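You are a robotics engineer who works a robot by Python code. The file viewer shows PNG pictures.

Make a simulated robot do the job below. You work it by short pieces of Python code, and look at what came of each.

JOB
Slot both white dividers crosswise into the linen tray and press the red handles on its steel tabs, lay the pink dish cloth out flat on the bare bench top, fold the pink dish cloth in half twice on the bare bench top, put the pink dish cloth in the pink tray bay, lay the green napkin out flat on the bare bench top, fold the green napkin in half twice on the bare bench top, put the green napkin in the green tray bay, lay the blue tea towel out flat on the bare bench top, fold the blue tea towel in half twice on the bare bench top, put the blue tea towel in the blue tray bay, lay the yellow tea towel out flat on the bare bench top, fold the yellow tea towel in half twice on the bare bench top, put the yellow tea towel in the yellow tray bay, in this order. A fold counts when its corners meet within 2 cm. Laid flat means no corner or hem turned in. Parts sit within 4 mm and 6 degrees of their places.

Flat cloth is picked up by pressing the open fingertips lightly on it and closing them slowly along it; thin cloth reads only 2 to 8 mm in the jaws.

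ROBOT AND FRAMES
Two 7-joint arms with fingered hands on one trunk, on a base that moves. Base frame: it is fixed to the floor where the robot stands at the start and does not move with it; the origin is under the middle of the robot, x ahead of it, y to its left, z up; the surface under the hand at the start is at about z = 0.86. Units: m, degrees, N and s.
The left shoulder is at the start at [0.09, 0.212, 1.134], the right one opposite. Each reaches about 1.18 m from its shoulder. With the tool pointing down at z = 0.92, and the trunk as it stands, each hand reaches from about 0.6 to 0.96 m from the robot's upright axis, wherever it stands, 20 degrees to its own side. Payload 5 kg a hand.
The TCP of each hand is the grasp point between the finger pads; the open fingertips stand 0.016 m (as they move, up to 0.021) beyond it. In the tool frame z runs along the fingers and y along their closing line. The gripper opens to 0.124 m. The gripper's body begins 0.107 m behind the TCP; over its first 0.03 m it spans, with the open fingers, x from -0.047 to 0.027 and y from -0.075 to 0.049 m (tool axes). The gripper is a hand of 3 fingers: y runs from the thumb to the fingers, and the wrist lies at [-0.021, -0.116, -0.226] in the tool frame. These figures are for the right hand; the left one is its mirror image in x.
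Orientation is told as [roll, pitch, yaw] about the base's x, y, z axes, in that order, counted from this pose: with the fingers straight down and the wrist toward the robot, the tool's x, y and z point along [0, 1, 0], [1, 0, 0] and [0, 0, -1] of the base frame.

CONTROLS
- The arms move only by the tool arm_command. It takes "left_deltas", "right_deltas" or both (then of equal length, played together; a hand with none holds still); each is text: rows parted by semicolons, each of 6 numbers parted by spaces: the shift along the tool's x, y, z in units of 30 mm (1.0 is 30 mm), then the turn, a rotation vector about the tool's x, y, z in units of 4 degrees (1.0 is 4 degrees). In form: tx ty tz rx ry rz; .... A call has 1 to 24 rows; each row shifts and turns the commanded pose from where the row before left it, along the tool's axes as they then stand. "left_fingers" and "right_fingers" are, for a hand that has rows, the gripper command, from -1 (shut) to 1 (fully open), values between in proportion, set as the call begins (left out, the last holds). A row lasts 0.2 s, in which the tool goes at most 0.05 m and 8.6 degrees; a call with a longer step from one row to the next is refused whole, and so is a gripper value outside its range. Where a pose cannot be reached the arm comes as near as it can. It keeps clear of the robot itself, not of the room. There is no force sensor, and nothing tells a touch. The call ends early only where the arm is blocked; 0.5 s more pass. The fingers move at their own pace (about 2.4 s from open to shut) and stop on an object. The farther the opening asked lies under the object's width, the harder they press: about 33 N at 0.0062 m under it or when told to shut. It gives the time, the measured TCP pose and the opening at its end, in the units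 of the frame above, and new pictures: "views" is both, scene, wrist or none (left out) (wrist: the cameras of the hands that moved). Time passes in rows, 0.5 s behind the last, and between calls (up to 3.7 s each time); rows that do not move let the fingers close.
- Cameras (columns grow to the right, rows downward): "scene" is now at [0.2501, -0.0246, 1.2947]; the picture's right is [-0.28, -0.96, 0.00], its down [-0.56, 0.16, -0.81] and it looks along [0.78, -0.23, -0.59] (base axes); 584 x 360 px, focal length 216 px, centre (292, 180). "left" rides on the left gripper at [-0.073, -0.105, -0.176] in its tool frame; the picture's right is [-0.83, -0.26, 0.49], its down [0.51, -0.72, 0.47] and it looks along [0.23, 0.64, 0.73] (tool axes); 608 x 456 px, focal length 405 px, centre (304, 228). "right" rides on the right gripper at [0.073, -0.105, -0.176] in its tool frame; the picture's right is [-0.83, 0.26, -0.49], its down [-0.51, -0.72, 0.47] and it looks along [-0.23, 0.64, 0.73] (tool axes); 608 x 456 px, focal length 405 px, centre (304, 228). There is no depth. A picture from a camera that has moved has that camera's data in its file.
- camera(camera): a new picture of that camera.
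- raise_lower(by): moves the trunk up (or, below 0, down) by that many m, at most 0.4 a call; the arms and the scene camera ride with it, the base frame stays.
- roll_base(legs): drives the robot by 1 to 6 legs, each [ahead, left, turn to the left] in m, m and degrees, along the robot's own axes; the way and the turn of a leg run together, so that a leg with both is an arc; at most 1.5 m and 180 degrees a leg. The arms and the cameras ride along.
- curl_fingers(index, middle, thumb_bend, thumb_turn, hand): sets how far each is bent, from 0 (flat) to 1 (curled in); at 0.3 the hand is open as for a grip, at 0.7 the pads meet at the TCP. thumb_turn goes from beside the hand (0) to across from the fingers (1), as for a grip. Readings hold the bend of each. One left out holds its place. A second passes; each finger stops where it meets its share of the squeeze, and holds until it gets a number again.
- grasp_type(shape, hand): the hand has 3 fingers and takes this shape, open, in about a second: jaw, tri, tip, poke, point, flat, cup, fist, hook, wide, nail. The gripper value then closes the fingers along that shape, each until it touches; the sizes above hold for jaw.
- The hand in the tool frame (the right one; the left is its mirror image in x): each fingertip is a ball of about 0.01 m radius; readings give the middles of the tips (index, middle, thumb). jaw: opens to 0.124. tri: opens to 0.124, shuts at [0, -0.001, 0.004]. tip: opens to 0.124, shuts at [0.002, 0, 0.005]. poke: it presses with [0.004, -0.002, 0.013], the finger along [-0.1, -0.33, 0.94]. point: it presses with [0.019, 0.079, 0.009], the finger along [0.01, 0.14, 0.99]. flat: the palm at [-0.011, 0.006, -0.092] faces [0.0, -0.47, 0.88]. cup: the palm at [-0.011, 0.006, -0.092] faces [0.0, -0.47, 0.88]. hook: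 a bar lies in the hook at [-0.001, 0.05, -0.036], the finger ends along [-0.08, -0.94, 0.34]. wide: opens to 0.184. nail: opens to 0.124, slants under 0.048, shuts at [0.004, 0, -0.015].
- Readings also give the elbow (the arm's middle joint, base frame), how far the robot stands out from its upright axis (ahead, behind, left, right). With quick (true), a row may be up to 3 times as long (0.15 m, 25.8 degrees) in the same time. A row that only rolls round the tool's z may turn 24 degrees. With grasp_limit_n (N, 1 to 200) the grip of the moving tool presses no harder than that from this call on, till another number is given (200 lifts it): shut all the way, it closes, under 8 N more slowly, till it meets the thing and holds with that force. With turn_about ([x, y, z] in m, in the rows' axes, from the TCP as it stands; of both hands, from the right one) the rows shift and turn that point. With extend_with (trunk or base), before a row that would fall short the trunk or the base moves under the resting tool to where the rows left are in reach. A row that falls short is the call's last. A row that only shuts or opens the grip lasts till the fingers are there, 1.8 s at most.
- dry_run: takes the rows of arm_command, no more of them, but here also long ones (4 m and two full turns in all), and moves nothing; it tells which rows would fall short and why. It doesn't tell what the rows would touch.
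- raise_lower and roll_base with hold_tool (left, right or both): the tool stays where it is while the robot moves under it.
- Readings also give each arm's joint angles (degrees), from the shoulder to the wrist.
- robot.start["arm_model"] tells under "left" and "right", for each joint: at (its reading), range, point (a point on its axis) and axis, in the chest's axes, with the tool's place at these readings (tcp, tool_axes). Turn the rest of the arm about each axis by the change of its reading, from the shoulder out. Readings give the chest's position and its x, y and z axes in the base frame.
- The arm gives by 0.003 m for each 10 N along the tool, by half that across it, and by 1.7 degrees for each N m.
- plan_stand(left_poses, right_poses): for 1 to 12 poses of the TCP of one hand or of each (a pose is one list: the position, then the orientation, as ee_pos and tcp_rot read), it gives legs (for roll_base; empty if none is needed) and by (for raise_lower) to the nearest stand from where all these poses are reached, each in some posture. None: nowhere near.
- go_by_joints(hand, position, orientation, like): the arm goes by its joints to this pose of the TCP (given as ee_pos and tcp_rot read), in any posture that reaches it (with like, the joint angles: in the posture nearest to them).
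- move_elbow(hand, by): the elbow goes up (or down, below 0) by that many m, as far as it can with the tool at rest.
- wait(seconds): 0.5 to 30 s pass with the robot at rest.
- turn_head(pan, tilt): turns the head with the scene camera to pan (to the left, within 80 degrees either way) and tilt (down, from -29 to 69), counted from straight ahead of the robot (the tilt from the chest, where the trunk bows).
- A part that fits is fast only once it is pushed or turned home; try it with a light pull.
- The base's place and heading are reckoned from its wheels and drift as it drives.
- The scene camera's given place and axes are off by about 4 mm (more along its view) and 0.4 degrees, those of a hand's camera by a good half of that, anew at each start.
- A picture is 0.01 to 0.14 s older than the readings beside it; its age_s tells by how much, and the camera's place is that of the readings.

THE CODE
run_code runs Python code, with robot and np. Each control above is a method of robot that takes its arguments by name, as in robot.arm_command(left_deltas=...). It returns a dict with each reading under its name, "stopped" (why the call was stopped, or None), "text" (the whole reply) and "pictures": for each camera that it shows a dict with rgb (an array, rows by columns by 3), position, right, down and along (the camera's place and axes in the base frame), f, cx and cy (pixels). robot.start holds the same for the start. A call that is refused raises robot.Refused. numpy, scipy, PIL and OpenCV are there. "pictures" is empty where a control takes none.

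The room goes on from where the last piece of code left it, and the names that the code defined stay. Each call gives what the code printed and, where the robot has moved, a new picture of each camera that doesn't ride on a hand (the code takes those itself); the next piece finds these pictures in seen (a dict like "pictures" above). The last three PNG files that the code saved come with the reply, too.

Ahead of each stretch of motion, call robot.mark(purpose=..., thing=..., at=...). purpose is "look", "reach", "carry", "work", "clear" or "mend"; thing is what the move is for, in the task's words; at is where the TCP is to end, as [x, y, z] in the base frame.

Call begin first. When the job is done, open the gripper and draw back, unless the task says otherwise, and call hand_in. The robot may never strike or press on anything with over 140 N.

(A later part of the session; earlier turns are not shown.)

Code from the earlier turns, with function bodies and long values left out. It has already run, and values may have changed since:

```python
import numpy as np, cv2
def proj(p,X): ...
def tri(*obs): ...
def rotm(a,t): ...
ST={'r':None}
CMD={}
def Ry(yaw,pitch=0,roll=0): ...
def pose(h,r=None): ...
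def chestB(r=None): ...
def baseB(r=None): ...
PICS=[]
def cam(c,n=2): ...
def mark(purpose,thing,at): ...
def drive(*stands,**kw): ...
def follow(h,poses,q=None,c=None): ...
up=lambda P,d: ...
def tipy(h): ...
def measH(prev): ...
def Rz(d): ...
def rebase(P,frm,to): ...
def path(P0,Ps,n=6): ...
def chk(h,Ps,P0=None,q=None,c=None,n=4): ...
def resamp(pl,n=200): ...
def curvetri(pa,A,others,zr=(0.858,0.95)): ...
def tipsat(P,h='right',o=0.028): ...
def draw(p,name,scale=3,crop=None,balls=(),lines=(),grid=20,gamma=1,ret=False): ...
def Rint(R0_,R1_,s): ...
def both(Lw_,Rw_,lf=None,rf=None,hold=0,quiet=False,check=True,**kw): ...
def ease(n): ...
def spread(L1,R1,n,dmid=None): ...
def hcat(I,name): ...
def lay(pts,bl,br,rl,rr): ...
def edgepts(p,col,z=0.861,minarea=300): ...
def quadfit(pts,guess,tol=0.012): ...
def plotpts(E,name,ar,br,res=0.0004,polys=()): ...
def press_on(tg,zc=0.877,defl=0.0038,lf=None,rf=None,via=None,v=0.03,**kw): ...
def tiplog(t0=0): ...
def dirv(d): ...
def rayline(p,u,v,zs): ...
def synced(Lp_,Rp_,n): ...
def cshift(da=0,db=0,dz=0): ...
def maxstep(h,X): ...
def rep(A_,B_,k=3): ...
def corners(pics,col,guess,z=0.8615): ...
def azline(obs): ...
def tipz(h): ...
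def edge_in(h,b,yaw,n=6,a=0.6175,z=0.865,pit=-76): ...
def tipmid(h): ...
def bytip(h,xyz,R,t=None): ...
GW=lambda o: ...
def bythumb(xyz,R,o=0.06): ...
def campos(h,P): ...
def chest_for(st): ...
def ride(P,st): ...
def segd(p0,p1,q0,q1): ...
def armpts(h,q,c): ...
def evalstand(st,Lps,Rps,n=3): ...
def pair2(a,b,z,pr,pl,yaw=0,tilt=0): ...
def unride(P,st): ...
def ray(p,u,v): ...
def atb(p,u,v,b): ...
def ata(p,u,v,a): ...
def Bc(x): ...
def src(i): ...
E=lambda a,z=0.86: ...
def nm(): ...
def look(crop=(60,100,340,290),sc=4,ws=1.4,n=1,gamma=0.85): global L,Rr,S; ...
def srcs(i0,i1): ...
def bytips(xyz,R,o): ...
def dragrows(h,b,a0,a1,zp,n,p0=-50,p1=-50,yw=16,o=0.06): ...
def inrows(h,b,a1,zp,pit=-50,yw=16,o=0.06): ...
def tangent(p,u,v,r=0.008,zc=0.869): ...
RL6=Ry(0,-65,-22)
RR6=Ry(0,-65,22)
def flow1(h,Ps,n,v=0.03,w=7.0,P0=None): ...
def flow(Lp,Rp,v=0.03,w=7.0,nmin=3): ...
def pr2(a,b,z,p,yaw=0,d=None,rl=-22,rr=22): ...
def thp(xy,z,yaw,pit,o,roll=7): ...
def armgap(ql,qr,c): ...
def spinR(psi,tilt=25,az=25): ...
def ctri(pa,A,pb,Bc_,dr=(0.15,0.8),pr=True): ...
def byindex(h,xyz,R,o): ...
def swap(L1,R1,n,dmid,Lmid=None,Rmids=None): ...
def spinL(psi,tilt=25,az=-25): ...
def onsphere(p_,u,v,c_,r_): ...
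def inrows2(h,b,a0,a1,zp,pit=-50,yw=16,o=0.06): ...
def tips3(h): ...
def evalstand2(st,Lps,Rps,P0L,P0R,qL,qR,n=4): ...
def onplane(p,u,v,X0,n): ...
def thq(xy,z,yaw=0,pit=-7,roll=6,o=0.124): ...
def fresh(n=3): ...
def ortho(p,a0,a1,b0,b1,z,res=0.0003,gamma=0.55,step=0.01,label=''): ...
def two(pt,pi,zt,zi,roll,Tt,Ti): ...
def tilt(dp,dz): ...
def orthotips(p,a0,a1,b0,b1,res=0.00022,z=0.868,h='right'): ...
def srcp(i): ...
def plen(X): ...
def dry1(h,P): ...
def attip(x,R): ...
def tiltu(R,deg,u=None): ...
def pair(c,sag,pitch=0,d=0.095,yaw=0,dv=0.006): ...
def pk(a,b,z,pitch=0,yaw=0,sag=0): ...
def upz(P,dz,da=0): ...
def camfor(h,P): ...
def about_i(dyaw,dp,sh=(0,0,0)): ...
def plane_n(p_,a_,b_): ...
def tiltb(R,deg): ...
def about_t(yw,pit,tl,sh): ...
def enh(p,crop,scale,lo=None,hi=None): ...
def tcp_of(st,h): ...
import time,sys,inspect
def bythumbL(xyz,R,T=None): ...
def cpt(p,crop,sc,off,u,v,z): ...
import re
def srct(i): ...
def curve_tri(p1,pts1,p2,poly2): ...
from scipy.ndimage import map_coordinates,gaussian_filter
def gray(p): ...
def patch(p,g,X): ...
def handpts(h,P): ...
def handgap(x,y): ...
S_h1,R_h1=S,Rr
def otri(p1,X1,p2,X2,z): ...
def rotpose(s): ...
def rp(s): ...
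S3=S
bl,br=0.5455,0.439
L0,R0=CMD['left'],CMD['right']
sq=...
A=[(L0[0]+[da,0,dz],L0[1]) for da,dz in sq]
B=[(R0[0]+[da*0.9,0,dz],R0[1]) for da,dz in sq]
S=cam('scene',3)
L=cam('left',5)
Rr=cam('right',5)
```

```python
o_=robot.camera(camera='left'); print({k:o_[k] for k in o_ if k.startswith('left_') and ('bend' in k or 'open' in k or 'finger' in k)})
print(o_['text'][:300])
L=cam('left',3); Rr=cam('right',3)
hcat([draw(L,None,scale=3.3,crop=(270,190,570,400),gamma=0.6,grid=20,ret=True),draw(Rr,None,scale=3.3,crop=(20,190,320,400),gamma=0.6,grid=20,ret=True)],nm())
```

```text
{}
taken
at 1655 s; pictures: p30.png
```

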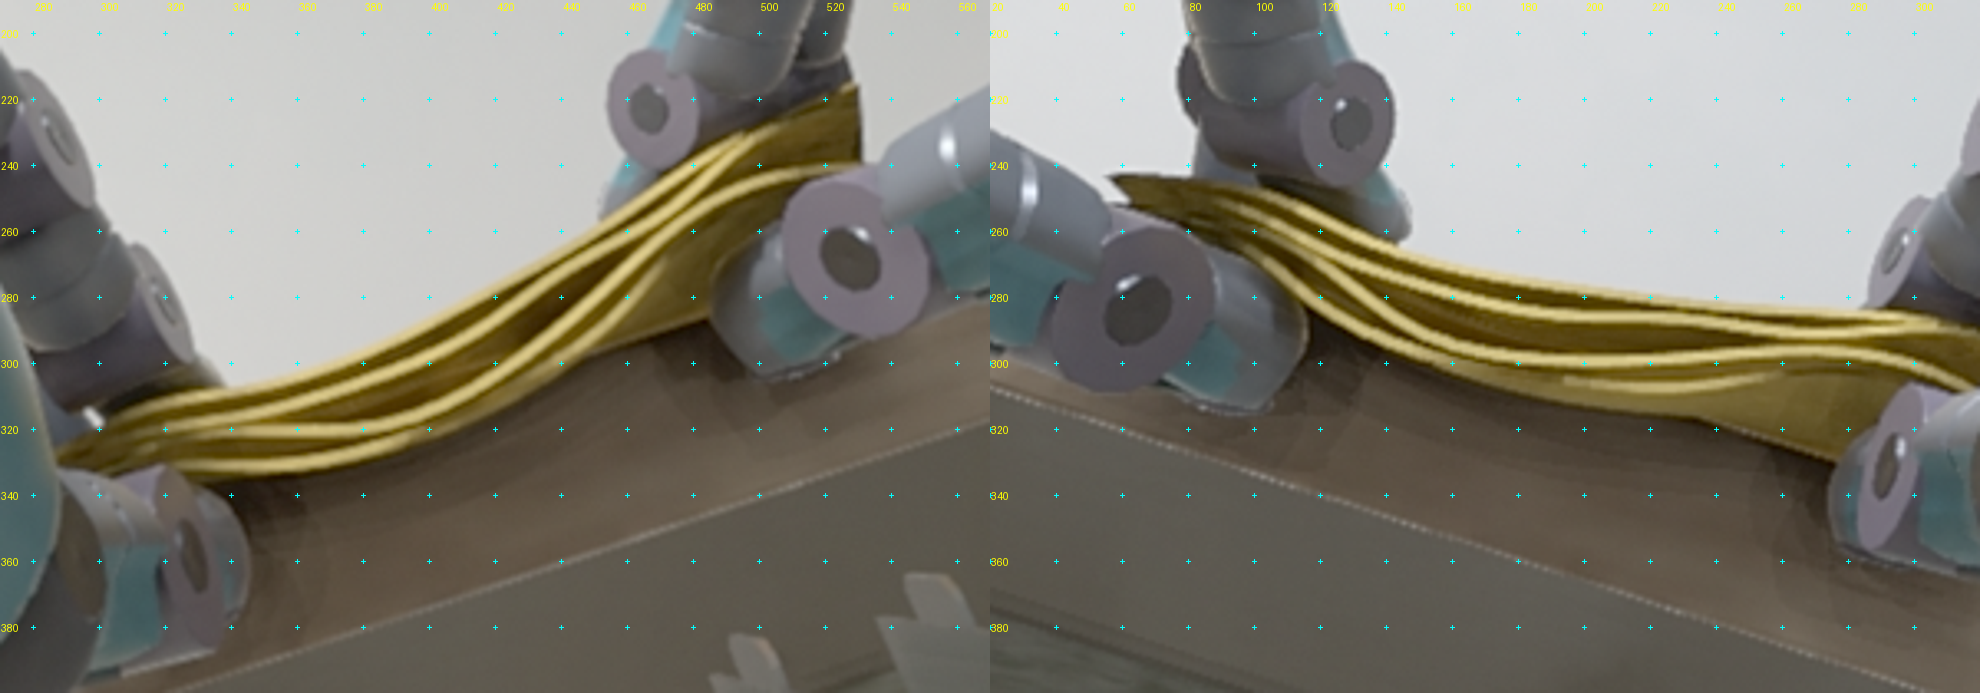

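```python
L0,R0=CMD['left'],CMD['right']
sq=[(-0.0005,0.001),(-0.001,0.002),(-0.001,0.003),(-0.001,0.004)]
r=both([(L0[0]+[da,0,dz],L0[1]) for da,dz in sq],[(R0[0]+[da*0.5,0,dz],R0[1]) for da,dz in sq],lf=-1,rf=-1,grasp_limit_n=12,quiet=True)
for h in ('left','right'): print(h,np.round(tipz(h),4).tolist(),ST['r'][h+'_bend'],ST['r'][h+'_opening'],np.round(pose(h)[0],4))
L=cam('left',3); Rr=cam('right',3)
hcat([draw(L,None,scale=3.3,crop=(270,190,570,400),gamma=0.6,grid=20,ret=True),draw(Rr,None,scale=3.3,crop=(20,190,320,400),gamma=0.6,grid=20,ret=True)],nm())
```

```text
left [[0.6083, 0.5396, 0.8746], [0.6189, 0.5609, 0.8731], [0.602, 0.547, 0.8537]] [0.72, 0.72, 0.6, 1.0] 0.0023 [0.61   0.5479 0.8771]
right [[0.6174, 0.4472, 0.8803], [0.6277, 0.4245, 0.8758], [0.6111, 0.4387, 0.8602]] [0.68, 0.7, 0.7, 1.0] 0.0 [0.6134 0.436  0.8748]
at 1656 s; pictures: scene, p31.png
```

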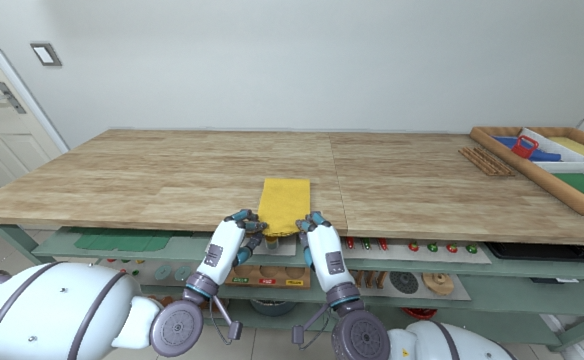

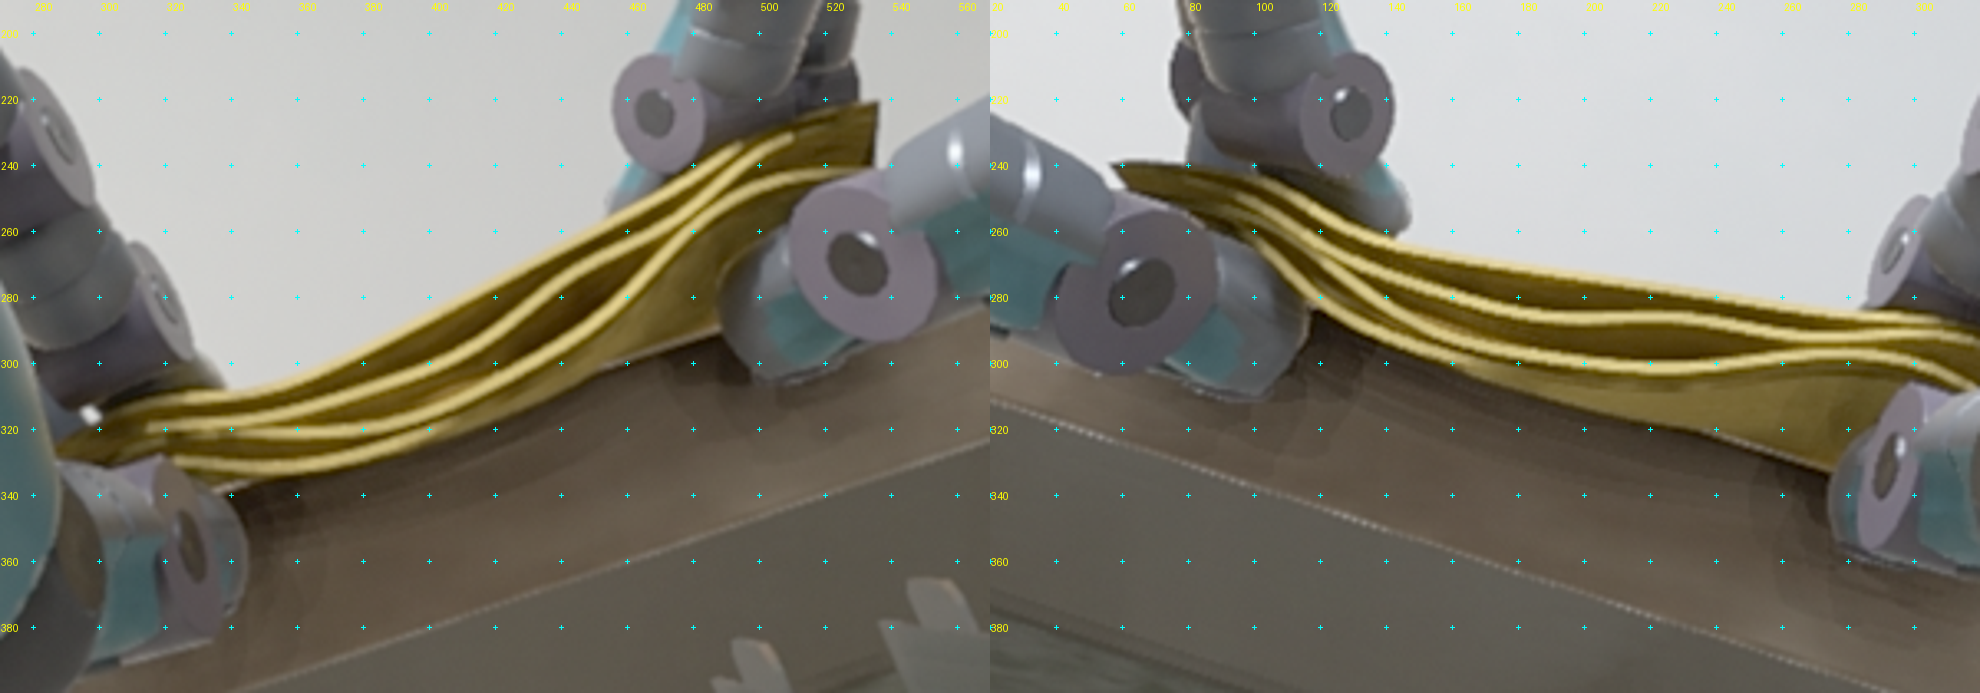

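```python
DB=CMD['left'][0][1]-CMD['right'][0][1]; bm=(CMD['left'][0][1]+CMD['right'][0][1])/2; print(DB,bm,baseB())
def ystroke(bc=-0.618,rl=-33,rr=11,yw=0,da=0):
    pts=[(0.905,1.20,-24,0.03),(0.925,1.125,-22,0.008),(0.955,1.083,-18,0),(0.995,1.058,-12,0),(1.035,1.02,-5,0),(1.083,0.97,4,0),(1.12,0.932,12,0),(1.147,0.908,17,0)]
    return [((np.array([a+da,bc+db+DB/2,z]),Ry(yw,p,rl)),(np.array([a+da,bc+db-DB/2,z]),Ry(yw,p,rr))) for a,z,p,db in pts]
def unride(P,st):
    b=baseB(); Rr_=rotm(np.array([0,0,1.]),np.radians(b[2]-st[2])); return (Rr_@(P[0]-np.array([st[0],st[1],0]))+np.array([b[0],b[1],0]),Rr_@P[1])
lift=[pr2(0.622,bm,0.905,-63),pr2(0.655,bm,0.95,-58),pr2(0.685,bm,1.02,-42),pr2(0.70,bm-0.01,1.115,-31)]
q0={h:follow(h,path(CMD[h],[w[i] for w in lift],2))[-1][0] for i,h in enumerate(('left','right'))}
res=[]
t0=time.time()
for hd in (-5,-12,-19,-26):
    amax=0.605-(0.25*np.cos(np.radians(hd))+0.33*abs(np.sin(np.radians(hd))))
    for b_ in (0.05,-0.02,-0.09,-0.16):
        st=(round(amax,3),b_,hd); W=ystroke(yw=-6)
        C=[unride(W[0][i],st) for i in (0,1)]
        qq=[follow(h,path(lift[-1][i],[C[i]],5),q0[h])[-1] for i,h in enumerate(('left','right'))]
        e=evalstand2(st,[w[0] for w in W[1:]],[w[1] for w in W[1:]],C[0],C[1],qq[0][0],qq[1][0],n=2)
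        print(st,'carry',np.round(C[1][0],2),round(float(max(q[1] for q in qq)),3),e)
print(time.time()-t0)
```

```text
0.10874763956049549 0.49225 [-0.0186  0.4221 -0.    ]
(np.float64(0.327), 0.05, -5) carry [ 0.62 -0.22  1.2 ] 0.0 (0.046, -0.648, 1.064, 0.307, [120, -22, -88, 33, 79, -51, 76], [111, 49, -49, 38, 74, -84, -10])
(np.float64(0.327), -0.02, -5) carry [ 0.61 -0.15  1.2 ] 0.0 (0.0, -0.718, 1.048, 0.307, [123, -20, -92, 36, 87, -53, 71], [105, 52, -47, 54, 74, -85, 2])
(np.float64(0.327), -0.09, -5) carry [ 0.61 -0.08  1.2 ] 0.0 (0.0, -0.788, 1.035, 0.315, [126, -8, -97, 54, 87, -51, 79], [101, 52, -46, 65, 73, -86, 11])
(np.float64(0.327), -0.16, -5) carry [ 0.6  -0.01  1.2 ] 0.0 (0.0, -0.858, 1.029, 0.315, [128, 1, -100, 66, 88, -49, 83], [100, 52, -48, 74, 72, -86, 20])
(np.float64(0.292), 0.05, -12) carry [ 0.72 -0.13  1.2 ] 0.0 (0.021, -0.655, 1.068, 0.274, [122, -22, -90, 20, 89, -51, 64], [119, 32, -53, 19, 72, -81, -17])
(np.float64(0.292), -0.02, -12) carry [ 0.71 -0.06  1.2 ] 0.0 (0.0, -0.725, 1.057, 0.298, [123, -11, -93, 36, 88, -53, 71], [115, 35, -55, 35, 73, -82, -6])
(np.float64(0.292), -0.09, -12) carry [0.7  0.01 1.2 ] 0.0 (0.0, -0.795, 1.048, 0.312, [126, 0, -97, 54, 88, -51, 78], [111, 37, -55, 50, 73, -83, 6])
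(np.float64(0.292), -0.16, -12) carry [0.68 0.08 1.2 ] 0.0 (0.0, -0.864, 1.041, 0.315, [128, 10, -101, 66, 89, -48, 81], [109, 37, -55, 60, 72, -83, 15])
(np.float64(0.261), 0.05, -19) carry [ 0.82 -0.02  1.2 ] 0.0 (0.054, -0.653, 1.069, 0.274, [121, -15, -88, 18, 89, -54, 61], [120, 25, -64, 23, 80, -76, -13])
(np.float64(0.261), -0.02, -19) carry [0.79 0.04 1.2 ] 0.0 (0.025, -0.723, 1.064, 0.28, [124, -2, -94, 39, 89, -52, 70], [120, 19, -60, 18, 75, -78, -12])
(np.float64(0.261), -0.09, -19) carry [0.77 0.11 1.2 ] 0.0 (0.0, -0.791, 1.057, 0.301, [126, 9, -98, 55, 89, -50, 77], [119, 18, -59, 25, 74, -79, -5])
(np.float64(0.261), -0.16, -19) carry [0.75 0.18 1.2 ] 0.0 (0.0, -0.855, 1.05, 0.314, [129, 18, -102, 66, 90, -48, 79], [115, 21, -60, 42, 72, -80, 8])
(np.float64(0.236), 0.05, -26) carry [0.89 0.09 1.2 ] 0.0 (0.105, -0.643, 1.071, 0.261, [122, -14, -87, 4, 94, -54, 51], [123, 9, -70, 6, 86, -74, -20])
(np.float64(0.236), -0.02, -26) carry [0.86 0.16 1.2 ] 0.0 (0.071, -0.712, 1.063, 0.279, [124, 8, -95, 43, 90, -52, 72], [121, 10, -66, 18, 78, -76, -10])
(np.float64(0.236), -0.09, -26) carry [0.82 0.22 1.2 ] 0.0 (0.037, -0.779, 1.056, 0.293, [127, 18, -100, 57, 90, -49, 77], [120, 8, -66, 21, 78, -75, -5])
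(np.float64(0.236), -0.16, -26) carry [0.79 0.28 1.2 ] 0.0 (0.013, -0.842, 1.051, 0.292, [130, 27, -104, 68, 91, -47, 79], [124, -4, -62, 2, 76, -74, -11])
2.9500937461853027
at 1656 s; pictures: none, as the robot has not moved
```

```python
def ystroke(bc=-0.618,rl=-33,rr=11,yw=0,da=0,pp=(-24,-22,-18,-12,-5,4,12,17),z0=1.20):
    pts=[(0.905,z0,0.02),(0.925,1.125,0.006),(0.955,1.083,0),(0.995,1.058,0),(1.035,1.02,0),(1.083,0.97,0),(1.12,0.932,0),(1.147,0.908,0)]
    return [((np.array([a+da,bc+db+DB/2,z]),Ry(yw,p,rl)),(np.array([a+da,bc+db-DB/2,z]),Ry(yw,p,rr))) for (a,z,db),p in zip(pts,pp)]
for st in ((0.29,-0.01,-9),(0.295,-0.02,-8),(0.285,-0.02,-10),(0.285,-0.035,-10)):
  for pp in ((-24,-22,-18,-12,-5,4,12,17),(-10,-8,-6,-3,0,5,11,15),(-2,-1,0,1,3,6,11,15)):
    for yw in (-6,):
        W=ystroke(yw=yw,pp=pp); C=[unride(W[0][i],st) for i in (0,1)]
        qq=[follow(h,path(lift[-1][i],[C[i]],5),q0[h])[-1] for i,h in enumerate(('left','right'))]
        e=evalstand2(st,[w[0] for w in W[1:]],[w[1] for w in W[1:]],C[0],C[1],qq[0][0],qq[1][0],n=2)
        print(st,round(st[0]+0.25*np.cos(np.radians(st[2]))+0.33*abs(np.sin(np.radians(st[2]))),3),pp[0],round(float(max(q[1] for q in qq)),3),np.round(qq[1][0]).astype(int).tolist(),e)
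print({k:v for k,v in ST['r'].items() if 'out' in k or 'stand' in k})
```

```text
(0.29, -0.01, -9) 0.589 -24 0.0 [95, 88, -33, 104, 93, -56, 15] (0.0, -0.712, 1.057, 0.296, [122, -21, -90, 22, 90, -54, 62], [114, 39, -52, 36, 72, -83, -6])
(0.29, -0.01, -9) 0.589 -10 0.0 [105, 78, -34, 96, 89, -80, 16] (0.0, -0.711, 1.057, 0.299, [123, -19, -93, 27, 90, -52, 65], [112, 40, -51, 39, 73, -81, -5])
(0.29, -0.01, -9) 0.589 -2 0.0 [111, 73, -37, 91, 87, -91, 16] (0.0, -0.706, 1.059, 0.299, [123, -19, -94, 27, 91, -51, 65], [112, 40, -51, 39, 73, -81, -5])
(0.295, -0.02, -8) 0.588 -24 0.0 [93, 92, -32, 106, 94, -54, 16] (0.0, -0.722, 1.054, 0.301, [122, -19, -91, 28, 89, -53, 65], [111, 42, -51, 42, 72, -83, -3])
(0.295, -0.02, -8) 0.588 -10 0.0 [104, 80, -33, 98, 90, -79, 17] (0.0, -0.721, 1.054, 0.303, [123, -18, -94, 32, 89, -51, 68], [110, 43, -50, 45, 73, -82, -2])
(0.295, -0.02, -8) 0.588 -2 0.0 [109, 75, -35, 93, 88, -91, 17] (0.0, -0.717, 1.055, 0.303, [124, -18, -95, 32, 90, -51, 68], [110, 43, -50, 45, 73, -82, -2])
(0.285, -0.02, -10) 0.589 -24 0.0 [97, 85, -33, 104, 90, -58, 17] (0.0, -0.723, 1.057, 0.297, [123, -17, -91, 28, 90, -53, 65], [114, 37, -53, 35, 73, -82, -6])
(0.285, -0.02, -10) 0.589 -10 0.0 [107, 75, -35, 97, 87, -80, 17] (0.0, -0.72, 1.057, 0.3, [123, -15, -94, 32, 89, -51, 68], [113, 38, -52, 39, 73, -81, -4])
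(0.285, -0.02, -10) 0.589 -2 0.0 [112, 70, -38, 92, 86, -91, 17] (0.0, -0.715, 1.059, 0.3, [124, -15, -95, 32, 91, -51, 68], [113, 38, -52, 39, 72, -81, -4])
(0.285, -0.035, -10) 0.589 -24 0.0 [97, 85, -33, 106, 89, -58, 19] (0.0, -0.738, 1.055, 0.302, [123, -13, -92, 34, 89, -53, 68], [113, 38, -53, 39, 73, -82, -3])
(0.285, -0.035, -10) 0.589 -10 0.0 [107, 75, -35, 98, 87, -80, 19] (0.0, -0.735, 1.055, 0.304, [124, -12, -95, 38, 89, -51, 70], [112, 39, -52, 42, 73, -81, -2])
(0.285, -0.035, -10) 0.589 -2 0.0 [112, 70, -38, 93, 86, -91, 19] (0.0, -0.73, 1.057, 0.304, [124, -12, -96, 38, 90, -50, 70], [112, 39, -52, 42, 72, -81, -2])
{"left joints allow a turn about the tool's z of": [280.0, -130.0], "right joints allow a turn about the tool's z of": [150.0, -300.0], 'stands out': [0.66, 0.29, 0.705, 0.604]}
at 1656 s; pictures: none, as the robot has not moved
```

```python
st=(0.29,-0.01,-9); PP=(-12,-10,-7,-3,0,5,11,15)
W=ystroke(yw=-6,pp=PP); C=[unride(W[0][i],st) for i in (0,1)]
mid=[(lift[-1][i][0]*0.55+C[i][0]*0.45+[0,0,0.04],Rint(lift[-1][i][1],C[i][1],0.5)) for i in (0,1)]
Lp=[w[0] for w in lift]+[mid[0],C[0]]; Rp=[w[1] for w in lift]+[mid[1],C[1]]
n=32; A,B=synced(Lp,Rp,n); rep(A,B,8)
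print('gap',[round(float(np.linalg.norm(x[0]-y[0])),3) for x,y in zip(A,B)][::3],'cams',min(round(float(np.linalg.norm(campos('left',x)-campos('right',y))),3) for x,y in zip(A,B)))
FL=follow('left',A); FR=follow('right',B); print('armgap',round(min(armgap(x[0],y[0],chestB()) for x,y in zip(FL,FR)),3),np.round(FR[-1][2],3))
print([np.round((x[0]+y[0])/2,3).tolist() for x,y in zip(A,B)][::2])
```

```text
left step (np.float64(0.038), np.float64(5.3)) [[111, 63, -120, 137, -59, -73, 128], [144, 65, -112, 137, 11, -52, 109], [159, 41, -104, 125, 52, -58, 108], [157, 11, -98, 105, 60, -64, 119], [155, -4, -95, 89, 64, -63, 118]] e 0.0002
right step (np.float64(0.038), np.float64(5.3)) [[66, 44, -71, 134, -54, -61, 96], [94, 39, -58, 135, 12, -77, 79], [108, 53, -41, 126, 55, -81, 62], [101, 75, -32, 111, 81, -73, 33], [102, 78, -31, 97, 88, -78, 16]] e 0.0
gap [0.109, 0.109, 0.109, 0.109, 0.109, 0.109, 0.108, 0.108, 0.109, 0.109, 0.109] cams 0.105
armgap 0.108 [ 0.189 -0.254  1.119]
[[0.615, 0.492, 0.89], [0.631, 0.492, 0.919], [0.657, 0.492, 0.953], [0.678, 0.492, 0.997], [0.692, 0.492, 1.051], [0.699, 0.485, 1.108], [0.702, 0.453, 1.151], [0.701, 0.398, 1.176], [0.697, 0.328, 1.188], [0.692, 0.253, 1.193], [0.689, 0.184, 1.195], [0.686, 0.122, 1.196], [0.684, 0.068, 1.198], [0.683, 0.022, 1.199], [0.682, -0.018, 1.199], [0.681, -0.05, 1.2]]
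at 1656 s; pictures: none, as the robot has not moved
```

```python
mark('carry','yellow tea towel',[1.147,-0.672,0.908])
r=both(A,B,hold=1)
for h in ('left','right'): print(h,np.round(tipz(h),4).tolist(),ST['r'][h+'_bend'],ST['r'][h+'_opening'])
eb=np.array(ST['r']['right_elbow']) if 'right_elbow' in ST['r'] else None; print(eb)
S=cam('scene',1); L=cam('left',3); Rr=cam('right',3)
draw(S,nm(),scale=4,crop=(384,0,584,220),grid=20,gamma=0.9)
hcat([draw(L,None,scale=3,crop=(270,190,608,456),gamma=0.7,grid=20,ret=True),draw(Rr,None,scale=3,crop=(20,190,350,456),gamma=0.7,grid=20,ret=True)],nm())
```

```text
t 1664.4 stopped: None base [-0.0186  0.4222 -0.    ] chest z 1.1442
  left [ 0.6727 -0.0103  1.198 ] [-33.1 -12.2   3.1] open 0.002 elb [0.5  0.56 1.33] q [148  -4 -89  88  59 -69 115] err [ 0.4 -1.6 -2. ]
  right [ 0.6909 -0.1157  1.1988] [ 10.8 -11.9   2.8] open 0.0 elb [ 0.19 -0.25  1.12] q [102  78 -32  97  88 -78  16] err [ 1.6  0.5 -1.2]
left [[0.67, -0.019, 1.199], [0.6739, 0.0016, 1.1869], [0.6506, -0.0129, 1.1911]] [0.71, 0.72, 0.61, 1.0] 0.002
right [[0.6952, -0.1058, 1.1967], [0.6975, -0.13, 1.191], [0.6758, -0.115, 1.1898]] [0.69, 0.71, 0.7, 1.0] 0.0
[ 0.118  -0.2948  1.1205]
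at 1665 s; pictures: scene, p32.png
```

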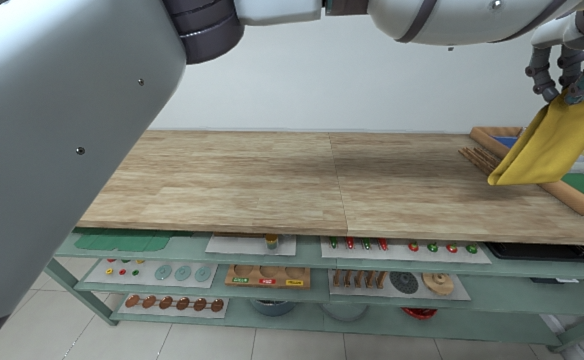

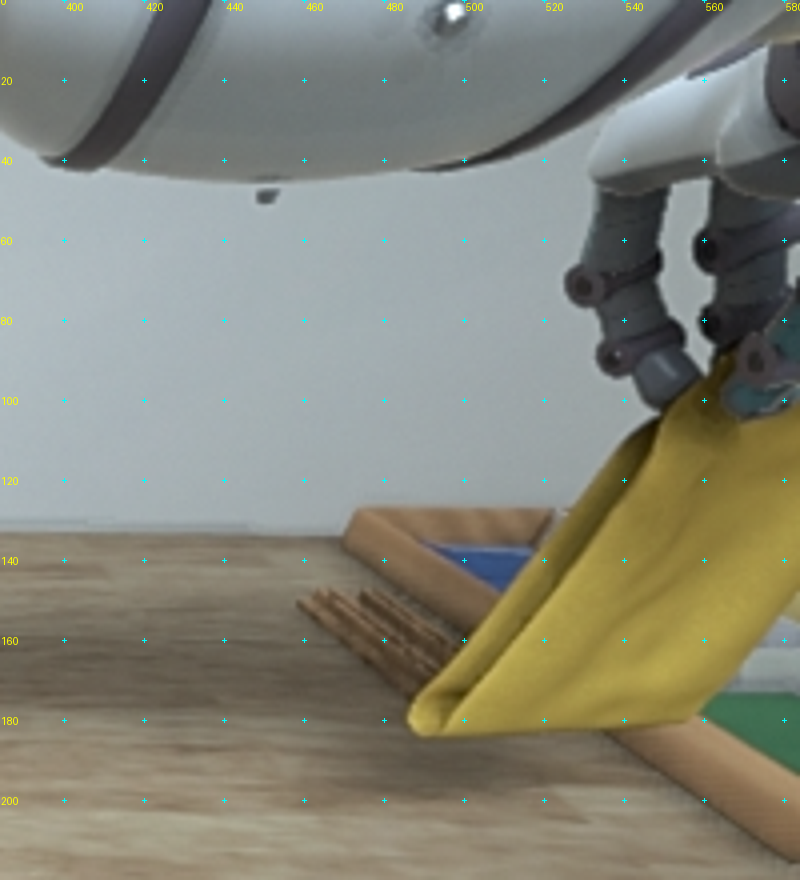

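```python
print(ST['r']['stands out'])
print([np.round(ata(S_h1,u,v,1.265),3).tolist() for u,v in ((512,3),(490,47),(470,88))])
L=cam('left',4); Rr=cam('right',4)
hcat([draw(L,None,scale=3,crop=(270,190,608,456),gamma=0.7,grid=20,ret=True),draw(Rr,None,scale=3,crop=(20,190,350,456),gamma=0.7,grid=20,ret=True)],nm())
draw(S_h1,nm(),scale=4,crop=(400,0,584,300),grid=20)
```

```text
[0.759, 0.29, 0.282, 0.753]
[[1.265, -0.786, 1.339], [1.265, -0.779, 1.224], [1.265, -0.773, 1.094]]
at 1665 s; pictures: p35.png
```

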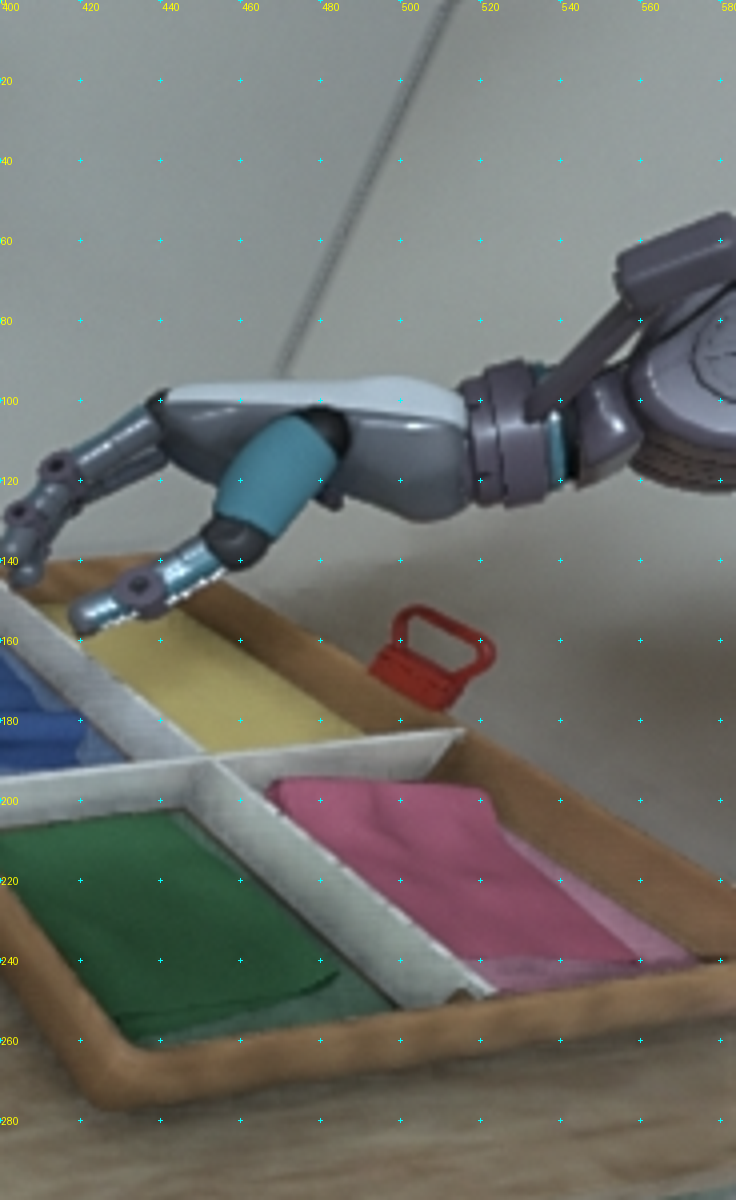

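```python
hcat([draw(L,None,scale=1.6,gamma=0.8,grid=40,ret=True),draw(Rr,None,scale=1.6,gamma=0.8,grid=40,ret=True)],nm())
print(type(PICS),len(PICS), list(PICS.keys())[-5:] if isinstance(PICS,dict) else '')
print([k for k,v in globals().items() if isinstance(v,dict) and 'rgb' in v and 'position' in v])
```

```text
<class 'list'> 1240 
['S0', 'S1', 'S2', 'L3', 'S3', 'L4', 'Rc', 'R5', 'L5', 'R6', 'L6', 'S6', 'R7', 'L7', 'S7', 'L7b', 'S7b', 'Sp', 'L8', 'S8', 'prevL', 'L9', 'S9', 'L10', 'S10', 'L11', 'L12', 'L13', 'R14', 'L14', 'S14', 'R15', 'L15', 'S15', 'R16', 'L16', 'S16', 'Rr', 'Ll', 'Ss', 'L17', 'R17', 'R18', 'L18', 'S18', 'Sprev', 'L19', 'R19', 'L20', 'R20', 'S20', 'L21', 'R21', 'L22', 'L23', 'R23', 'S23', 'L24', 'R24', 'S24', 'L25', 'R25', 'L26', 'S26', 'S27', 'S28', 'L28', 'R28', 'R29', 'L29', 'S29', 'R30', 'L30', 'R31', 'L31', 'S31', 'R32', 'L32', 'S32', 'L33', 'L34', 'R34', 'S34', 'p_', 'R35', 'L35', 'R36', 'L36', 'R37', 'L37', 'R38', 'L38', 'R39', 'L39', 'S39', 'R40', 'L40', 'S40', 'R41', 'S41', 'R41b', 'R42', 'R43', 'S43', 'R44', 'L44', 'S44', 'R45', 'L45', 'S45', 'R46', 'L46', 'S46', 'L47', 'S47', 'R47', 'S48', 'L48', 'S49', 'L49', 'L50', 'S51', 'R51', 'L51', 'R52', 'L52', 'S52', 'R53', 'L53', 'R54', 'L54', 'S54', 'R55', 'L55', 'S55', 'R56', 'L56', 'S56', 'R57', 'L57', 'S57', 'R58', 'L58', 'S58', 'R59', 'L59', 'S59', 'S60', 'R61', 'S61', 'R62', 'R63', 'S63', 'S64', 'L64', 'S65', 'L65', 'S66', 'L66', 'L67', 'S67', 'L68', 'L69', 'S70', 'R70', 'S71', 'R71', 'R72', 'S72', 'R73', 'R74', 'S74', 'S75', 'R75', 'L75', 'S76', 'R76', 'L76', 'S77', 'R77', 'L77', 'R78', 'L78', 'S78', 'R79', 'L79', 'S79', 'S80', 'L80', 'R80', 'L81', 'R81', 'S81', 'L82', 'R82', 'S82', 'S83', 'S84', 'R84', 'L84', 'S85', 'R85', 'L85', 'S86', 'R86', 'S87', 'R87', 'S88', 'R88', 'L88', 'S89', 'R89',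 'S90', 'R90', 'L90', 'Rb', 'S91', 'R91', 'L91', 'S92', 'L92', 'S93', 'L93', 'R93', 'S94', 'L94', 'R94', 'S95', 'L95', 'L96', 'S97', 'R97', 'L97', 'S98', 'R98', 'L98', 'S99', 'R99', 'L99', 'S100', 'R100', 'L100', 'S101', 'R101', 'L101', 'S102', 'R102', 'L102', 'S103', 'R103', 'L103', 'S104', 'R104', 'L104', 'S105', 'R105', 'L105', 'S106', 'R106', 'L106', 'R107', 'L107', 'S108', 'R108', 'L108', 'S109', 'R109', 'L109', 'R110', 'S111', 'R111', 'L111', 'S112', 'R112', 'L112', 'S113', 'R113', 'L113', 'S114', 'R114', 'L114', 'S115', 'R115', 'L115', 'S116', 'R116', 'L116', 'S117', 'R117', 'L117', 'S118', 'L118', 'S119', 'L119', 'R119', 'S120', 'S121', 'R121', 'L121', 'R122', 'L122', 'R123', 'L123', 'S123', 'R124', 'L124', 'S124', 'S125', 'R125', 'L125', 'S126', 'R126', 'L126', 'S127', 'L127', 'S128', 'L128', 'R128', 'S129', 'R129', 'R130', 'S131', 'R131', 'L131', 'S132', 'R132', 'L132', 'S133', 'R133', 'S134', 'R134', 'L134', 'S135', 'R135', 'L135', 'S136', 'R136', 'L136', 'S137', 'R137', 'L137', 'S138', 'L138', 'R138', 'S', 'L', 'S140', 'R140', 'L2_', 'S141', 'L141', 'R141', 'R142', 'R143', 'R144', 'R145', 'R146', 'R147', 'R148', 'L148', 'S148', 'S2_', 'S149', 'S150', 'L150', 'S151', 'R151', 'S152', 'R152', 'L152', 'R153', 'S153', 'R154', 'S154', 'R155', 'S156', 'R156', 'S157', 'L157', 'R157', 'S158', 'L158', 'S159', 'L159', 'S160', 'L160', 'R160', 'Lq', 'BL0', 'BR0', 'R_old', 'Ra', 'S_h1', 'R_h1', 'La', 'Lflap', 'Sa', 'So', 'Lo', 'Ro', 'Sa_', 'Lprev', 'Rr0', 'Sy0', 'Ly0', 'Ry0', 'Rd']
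at 1665 s; pictures: p36.png
```

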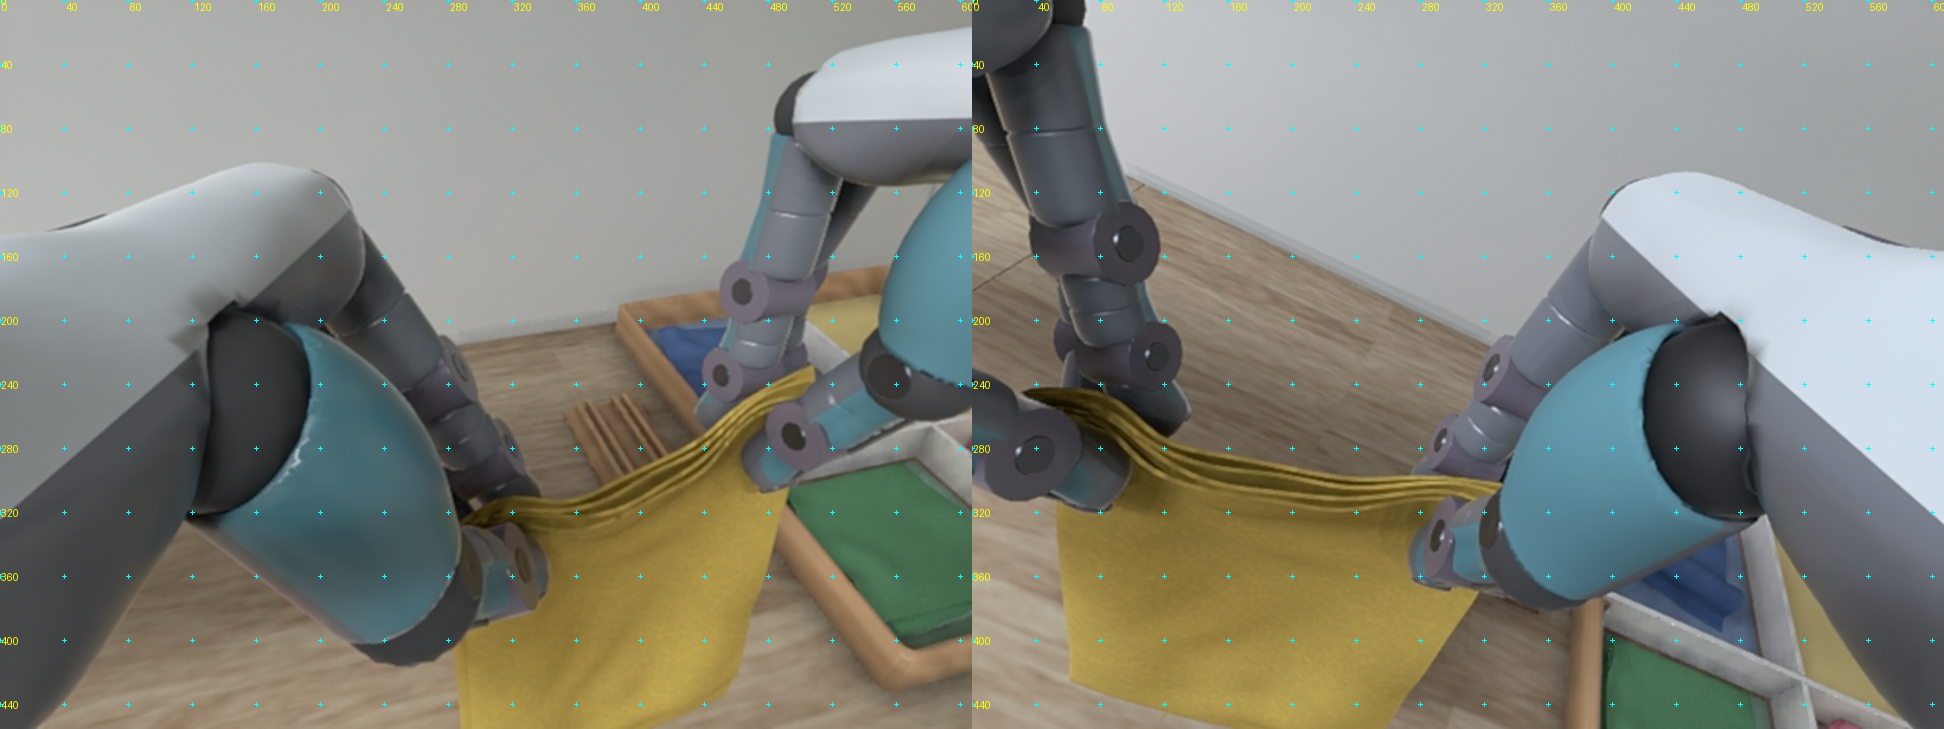

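```python
X0=np.array([1.27,-0.80,1.12]); sel=[]
for i in range(len(PICS)-1,600,-1):
    p=PICS[i]; p=p if isinstance(p,dict) else [x for x in p if isinstance(x,dict)][0]
    d=X0-p['position']
    if d@p['along']<0.1: continue
    u,v=proj(p,X0); h_,w_=p['rgb'].shape[:2]
    if 20<u<w_-20 and 20<v<h_-20:
        az=np.degrees(np.arctan2(d[1],d[0]))
        if all(abs(az-s[1])>4 for s in sel): sel.append((i,az,p))
print([(s[0],round(s[1]),np.round(s[2]['position'],2).tolist()) for s in sel])
ims=[]
for i,az,p in sel[:6]:
    u,v=proj(p,X0); h_,w_=p['rgb'].shape[:2]; x0=int(np.clip(u-80,0,w_-160)); y0=int(np.clip(v-110,0,h_-220))
    ims.append(draw(p,None,scale=2,crop=(x0,y0,x0+160,y0+220),grid=20,gamma=1,ret=True,lines=[[np.array([1.265,-0.82,z]) for z in (0.9,1.35)]]))
hcat(ims,nm())
```

```text
[(1149, -55, [0.69, 0.03, 1.58]), (1147, -45, [0.5, -0.02, 1.3]), (991, -37, [0.71, -0.38, 1.61]), (715, -60, [0.53, 0.48, 1.14])]
at 1665 s; pictures: p37.png
```

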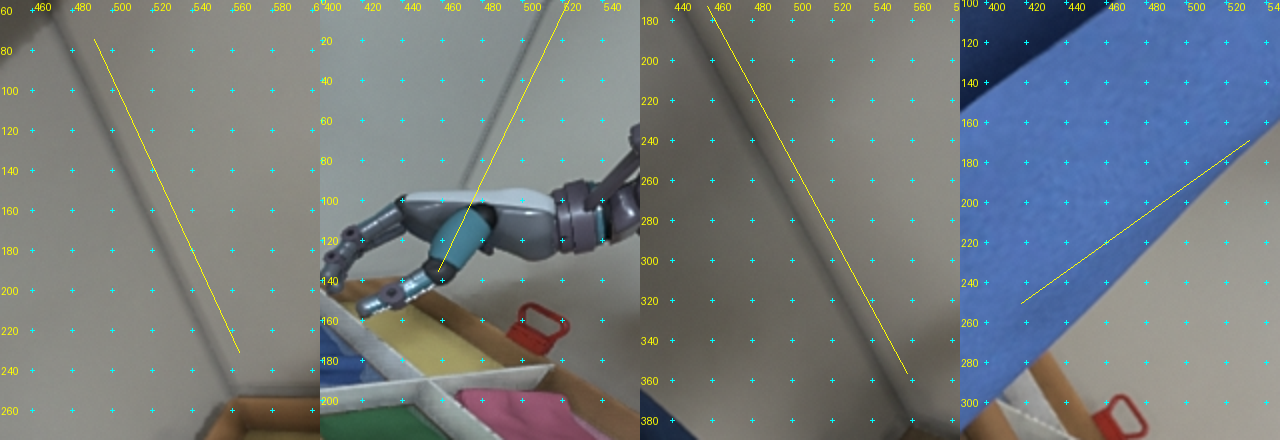

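```python
obs=[(sel[0][2],[(440+58/2-4,55+22/2),(440+140/2-4,55+210/2),(440+228/2-4,55+378/2)])]
def darkline(p,X1,X2,w=30):
    g=gaussian_filter(p['rgb'].astype(float).mean(2),1.0); out=[]
    for s in np.linspace(0,1,14):
        u,v=proj(p,X1*(1-s)+X2*s)
        if not(3<v<g.shape[0]-3): continue
        us=np.arange(u-w,u+8,0.25); y=map_coordinates(g,[np.full_like(us,v),us],order=1); y=y-gaussian_filter(y,24)
        out.append((us[np.argmin(y)],v))
    return out
rays=[]
for (i,az,p),zr in zip(sel[:3],((0.98,1.33),(1.13,1.33),(0.98,1.33))):
    pts=darkline(p,np.array([1.265,-0.82,zr[0]]),np.array([1.265,-0.82,zr[1]]))
    azs=[np.degrees(np.arctan2(*ray(p,u,v)[[1,0]])) for u,v in pts]; print(i,np.round(azs,1)); rays.append((p['position'][:2],np.radians(np.median(azs))))
M=np.array([[-np.sin(t),np.cos(t)] for c,t in rays]); y=np.array([m@c for m,(c,t) in zip(M,rays)]); X=np.linalg.lstsq(M,y,rcond=None)[0]; print(X,M@X-y)
for a in (1.255,1.265,1.28): print(a,[round(float(c[1]+(a-c[0])*np.tan(t)),3) for c,t in rays])
import glob
for i in range(1,660):
    try: s=srct(i)
    except: continue
    if re.search(r'side wall|sidewall|-0\.82',s): print(i,[l[:200] for l in s.split('\n') if re.search(r'wall|-0\.82',l)][:3])
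```

```text
1149 [-54.3 -54.4 -54.4 -54.4 -54.3 -54.3 -54.3 -54.3 -54.3 -54.4 -54.4 -54.5 -54.4 -54.4]
1147 [-44.8 -44.8 -44.8 -44.8 -44.8 -44.8 -44.7 -44.8 -44.9 -44.8 -44.9 -44.9 -44.8 -44.8]
991 [-37.2 -37.1 -37.2 -37.2 -37.1 -37.1 -37.2 -37.2 -37.2 -37.2 -37.2 -37.3 -37.2 -37.3]
[ 1.3025 -0.8223] [ 0.0011 -0.0025  0.0014]
1.255 [-0.758, -0.772, -0.788]
1.265 [-0.772, -0.782, -0.796]
1.28 [-0.793, -0.796, -0.807]
8 ["top(R1,'r.png',(0.62,1.25),(-0.82,-0.3),z=0.868,res=0.0005)"]
at 1665 s; pictures: none, as the robot has not moved
```

```python
r=drive((0.29,-0.005,-9))
S=cam('scene',4); L=cam('left',2); Rr=cam('right',2)
print(np.round(baseB(),4))
draw(S,nm(),scale=5,crop=(330,40,584,280),grid=20,gamma=0.9)
hcat([draw(L,None,scale=1.6,grid=40,gamma=0.8,ret=True),draw(Rr,None,scale=1.6,grid=40,gamma=0.8,ret=True)],nm())
```

```text
t 1669.7 stopped: None base [ 0.2917  0.0101 -7.    ] chest z 1.1433
  left [ 0.9269 -0.5032  1.1975] [-32.9 -12.1  -4. ] open 0.002 elb [0.83 0.08 1.33] q [148  -4 -89  88  59 -69 115] err [0. 0. 0.]
  right [ 0.9348 -0.6131  1.1988] [ 10.8 -11.9  -4.2] open 0.0 elb [ 0.42 -0.68  1.12] q [102  78 -32  97  88 -78  16] err [0. 0. 0.]
[ 0.2917  0.0101 -7.    ]
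at 1670 s; pictures: scene, p38.png, p39.png
```

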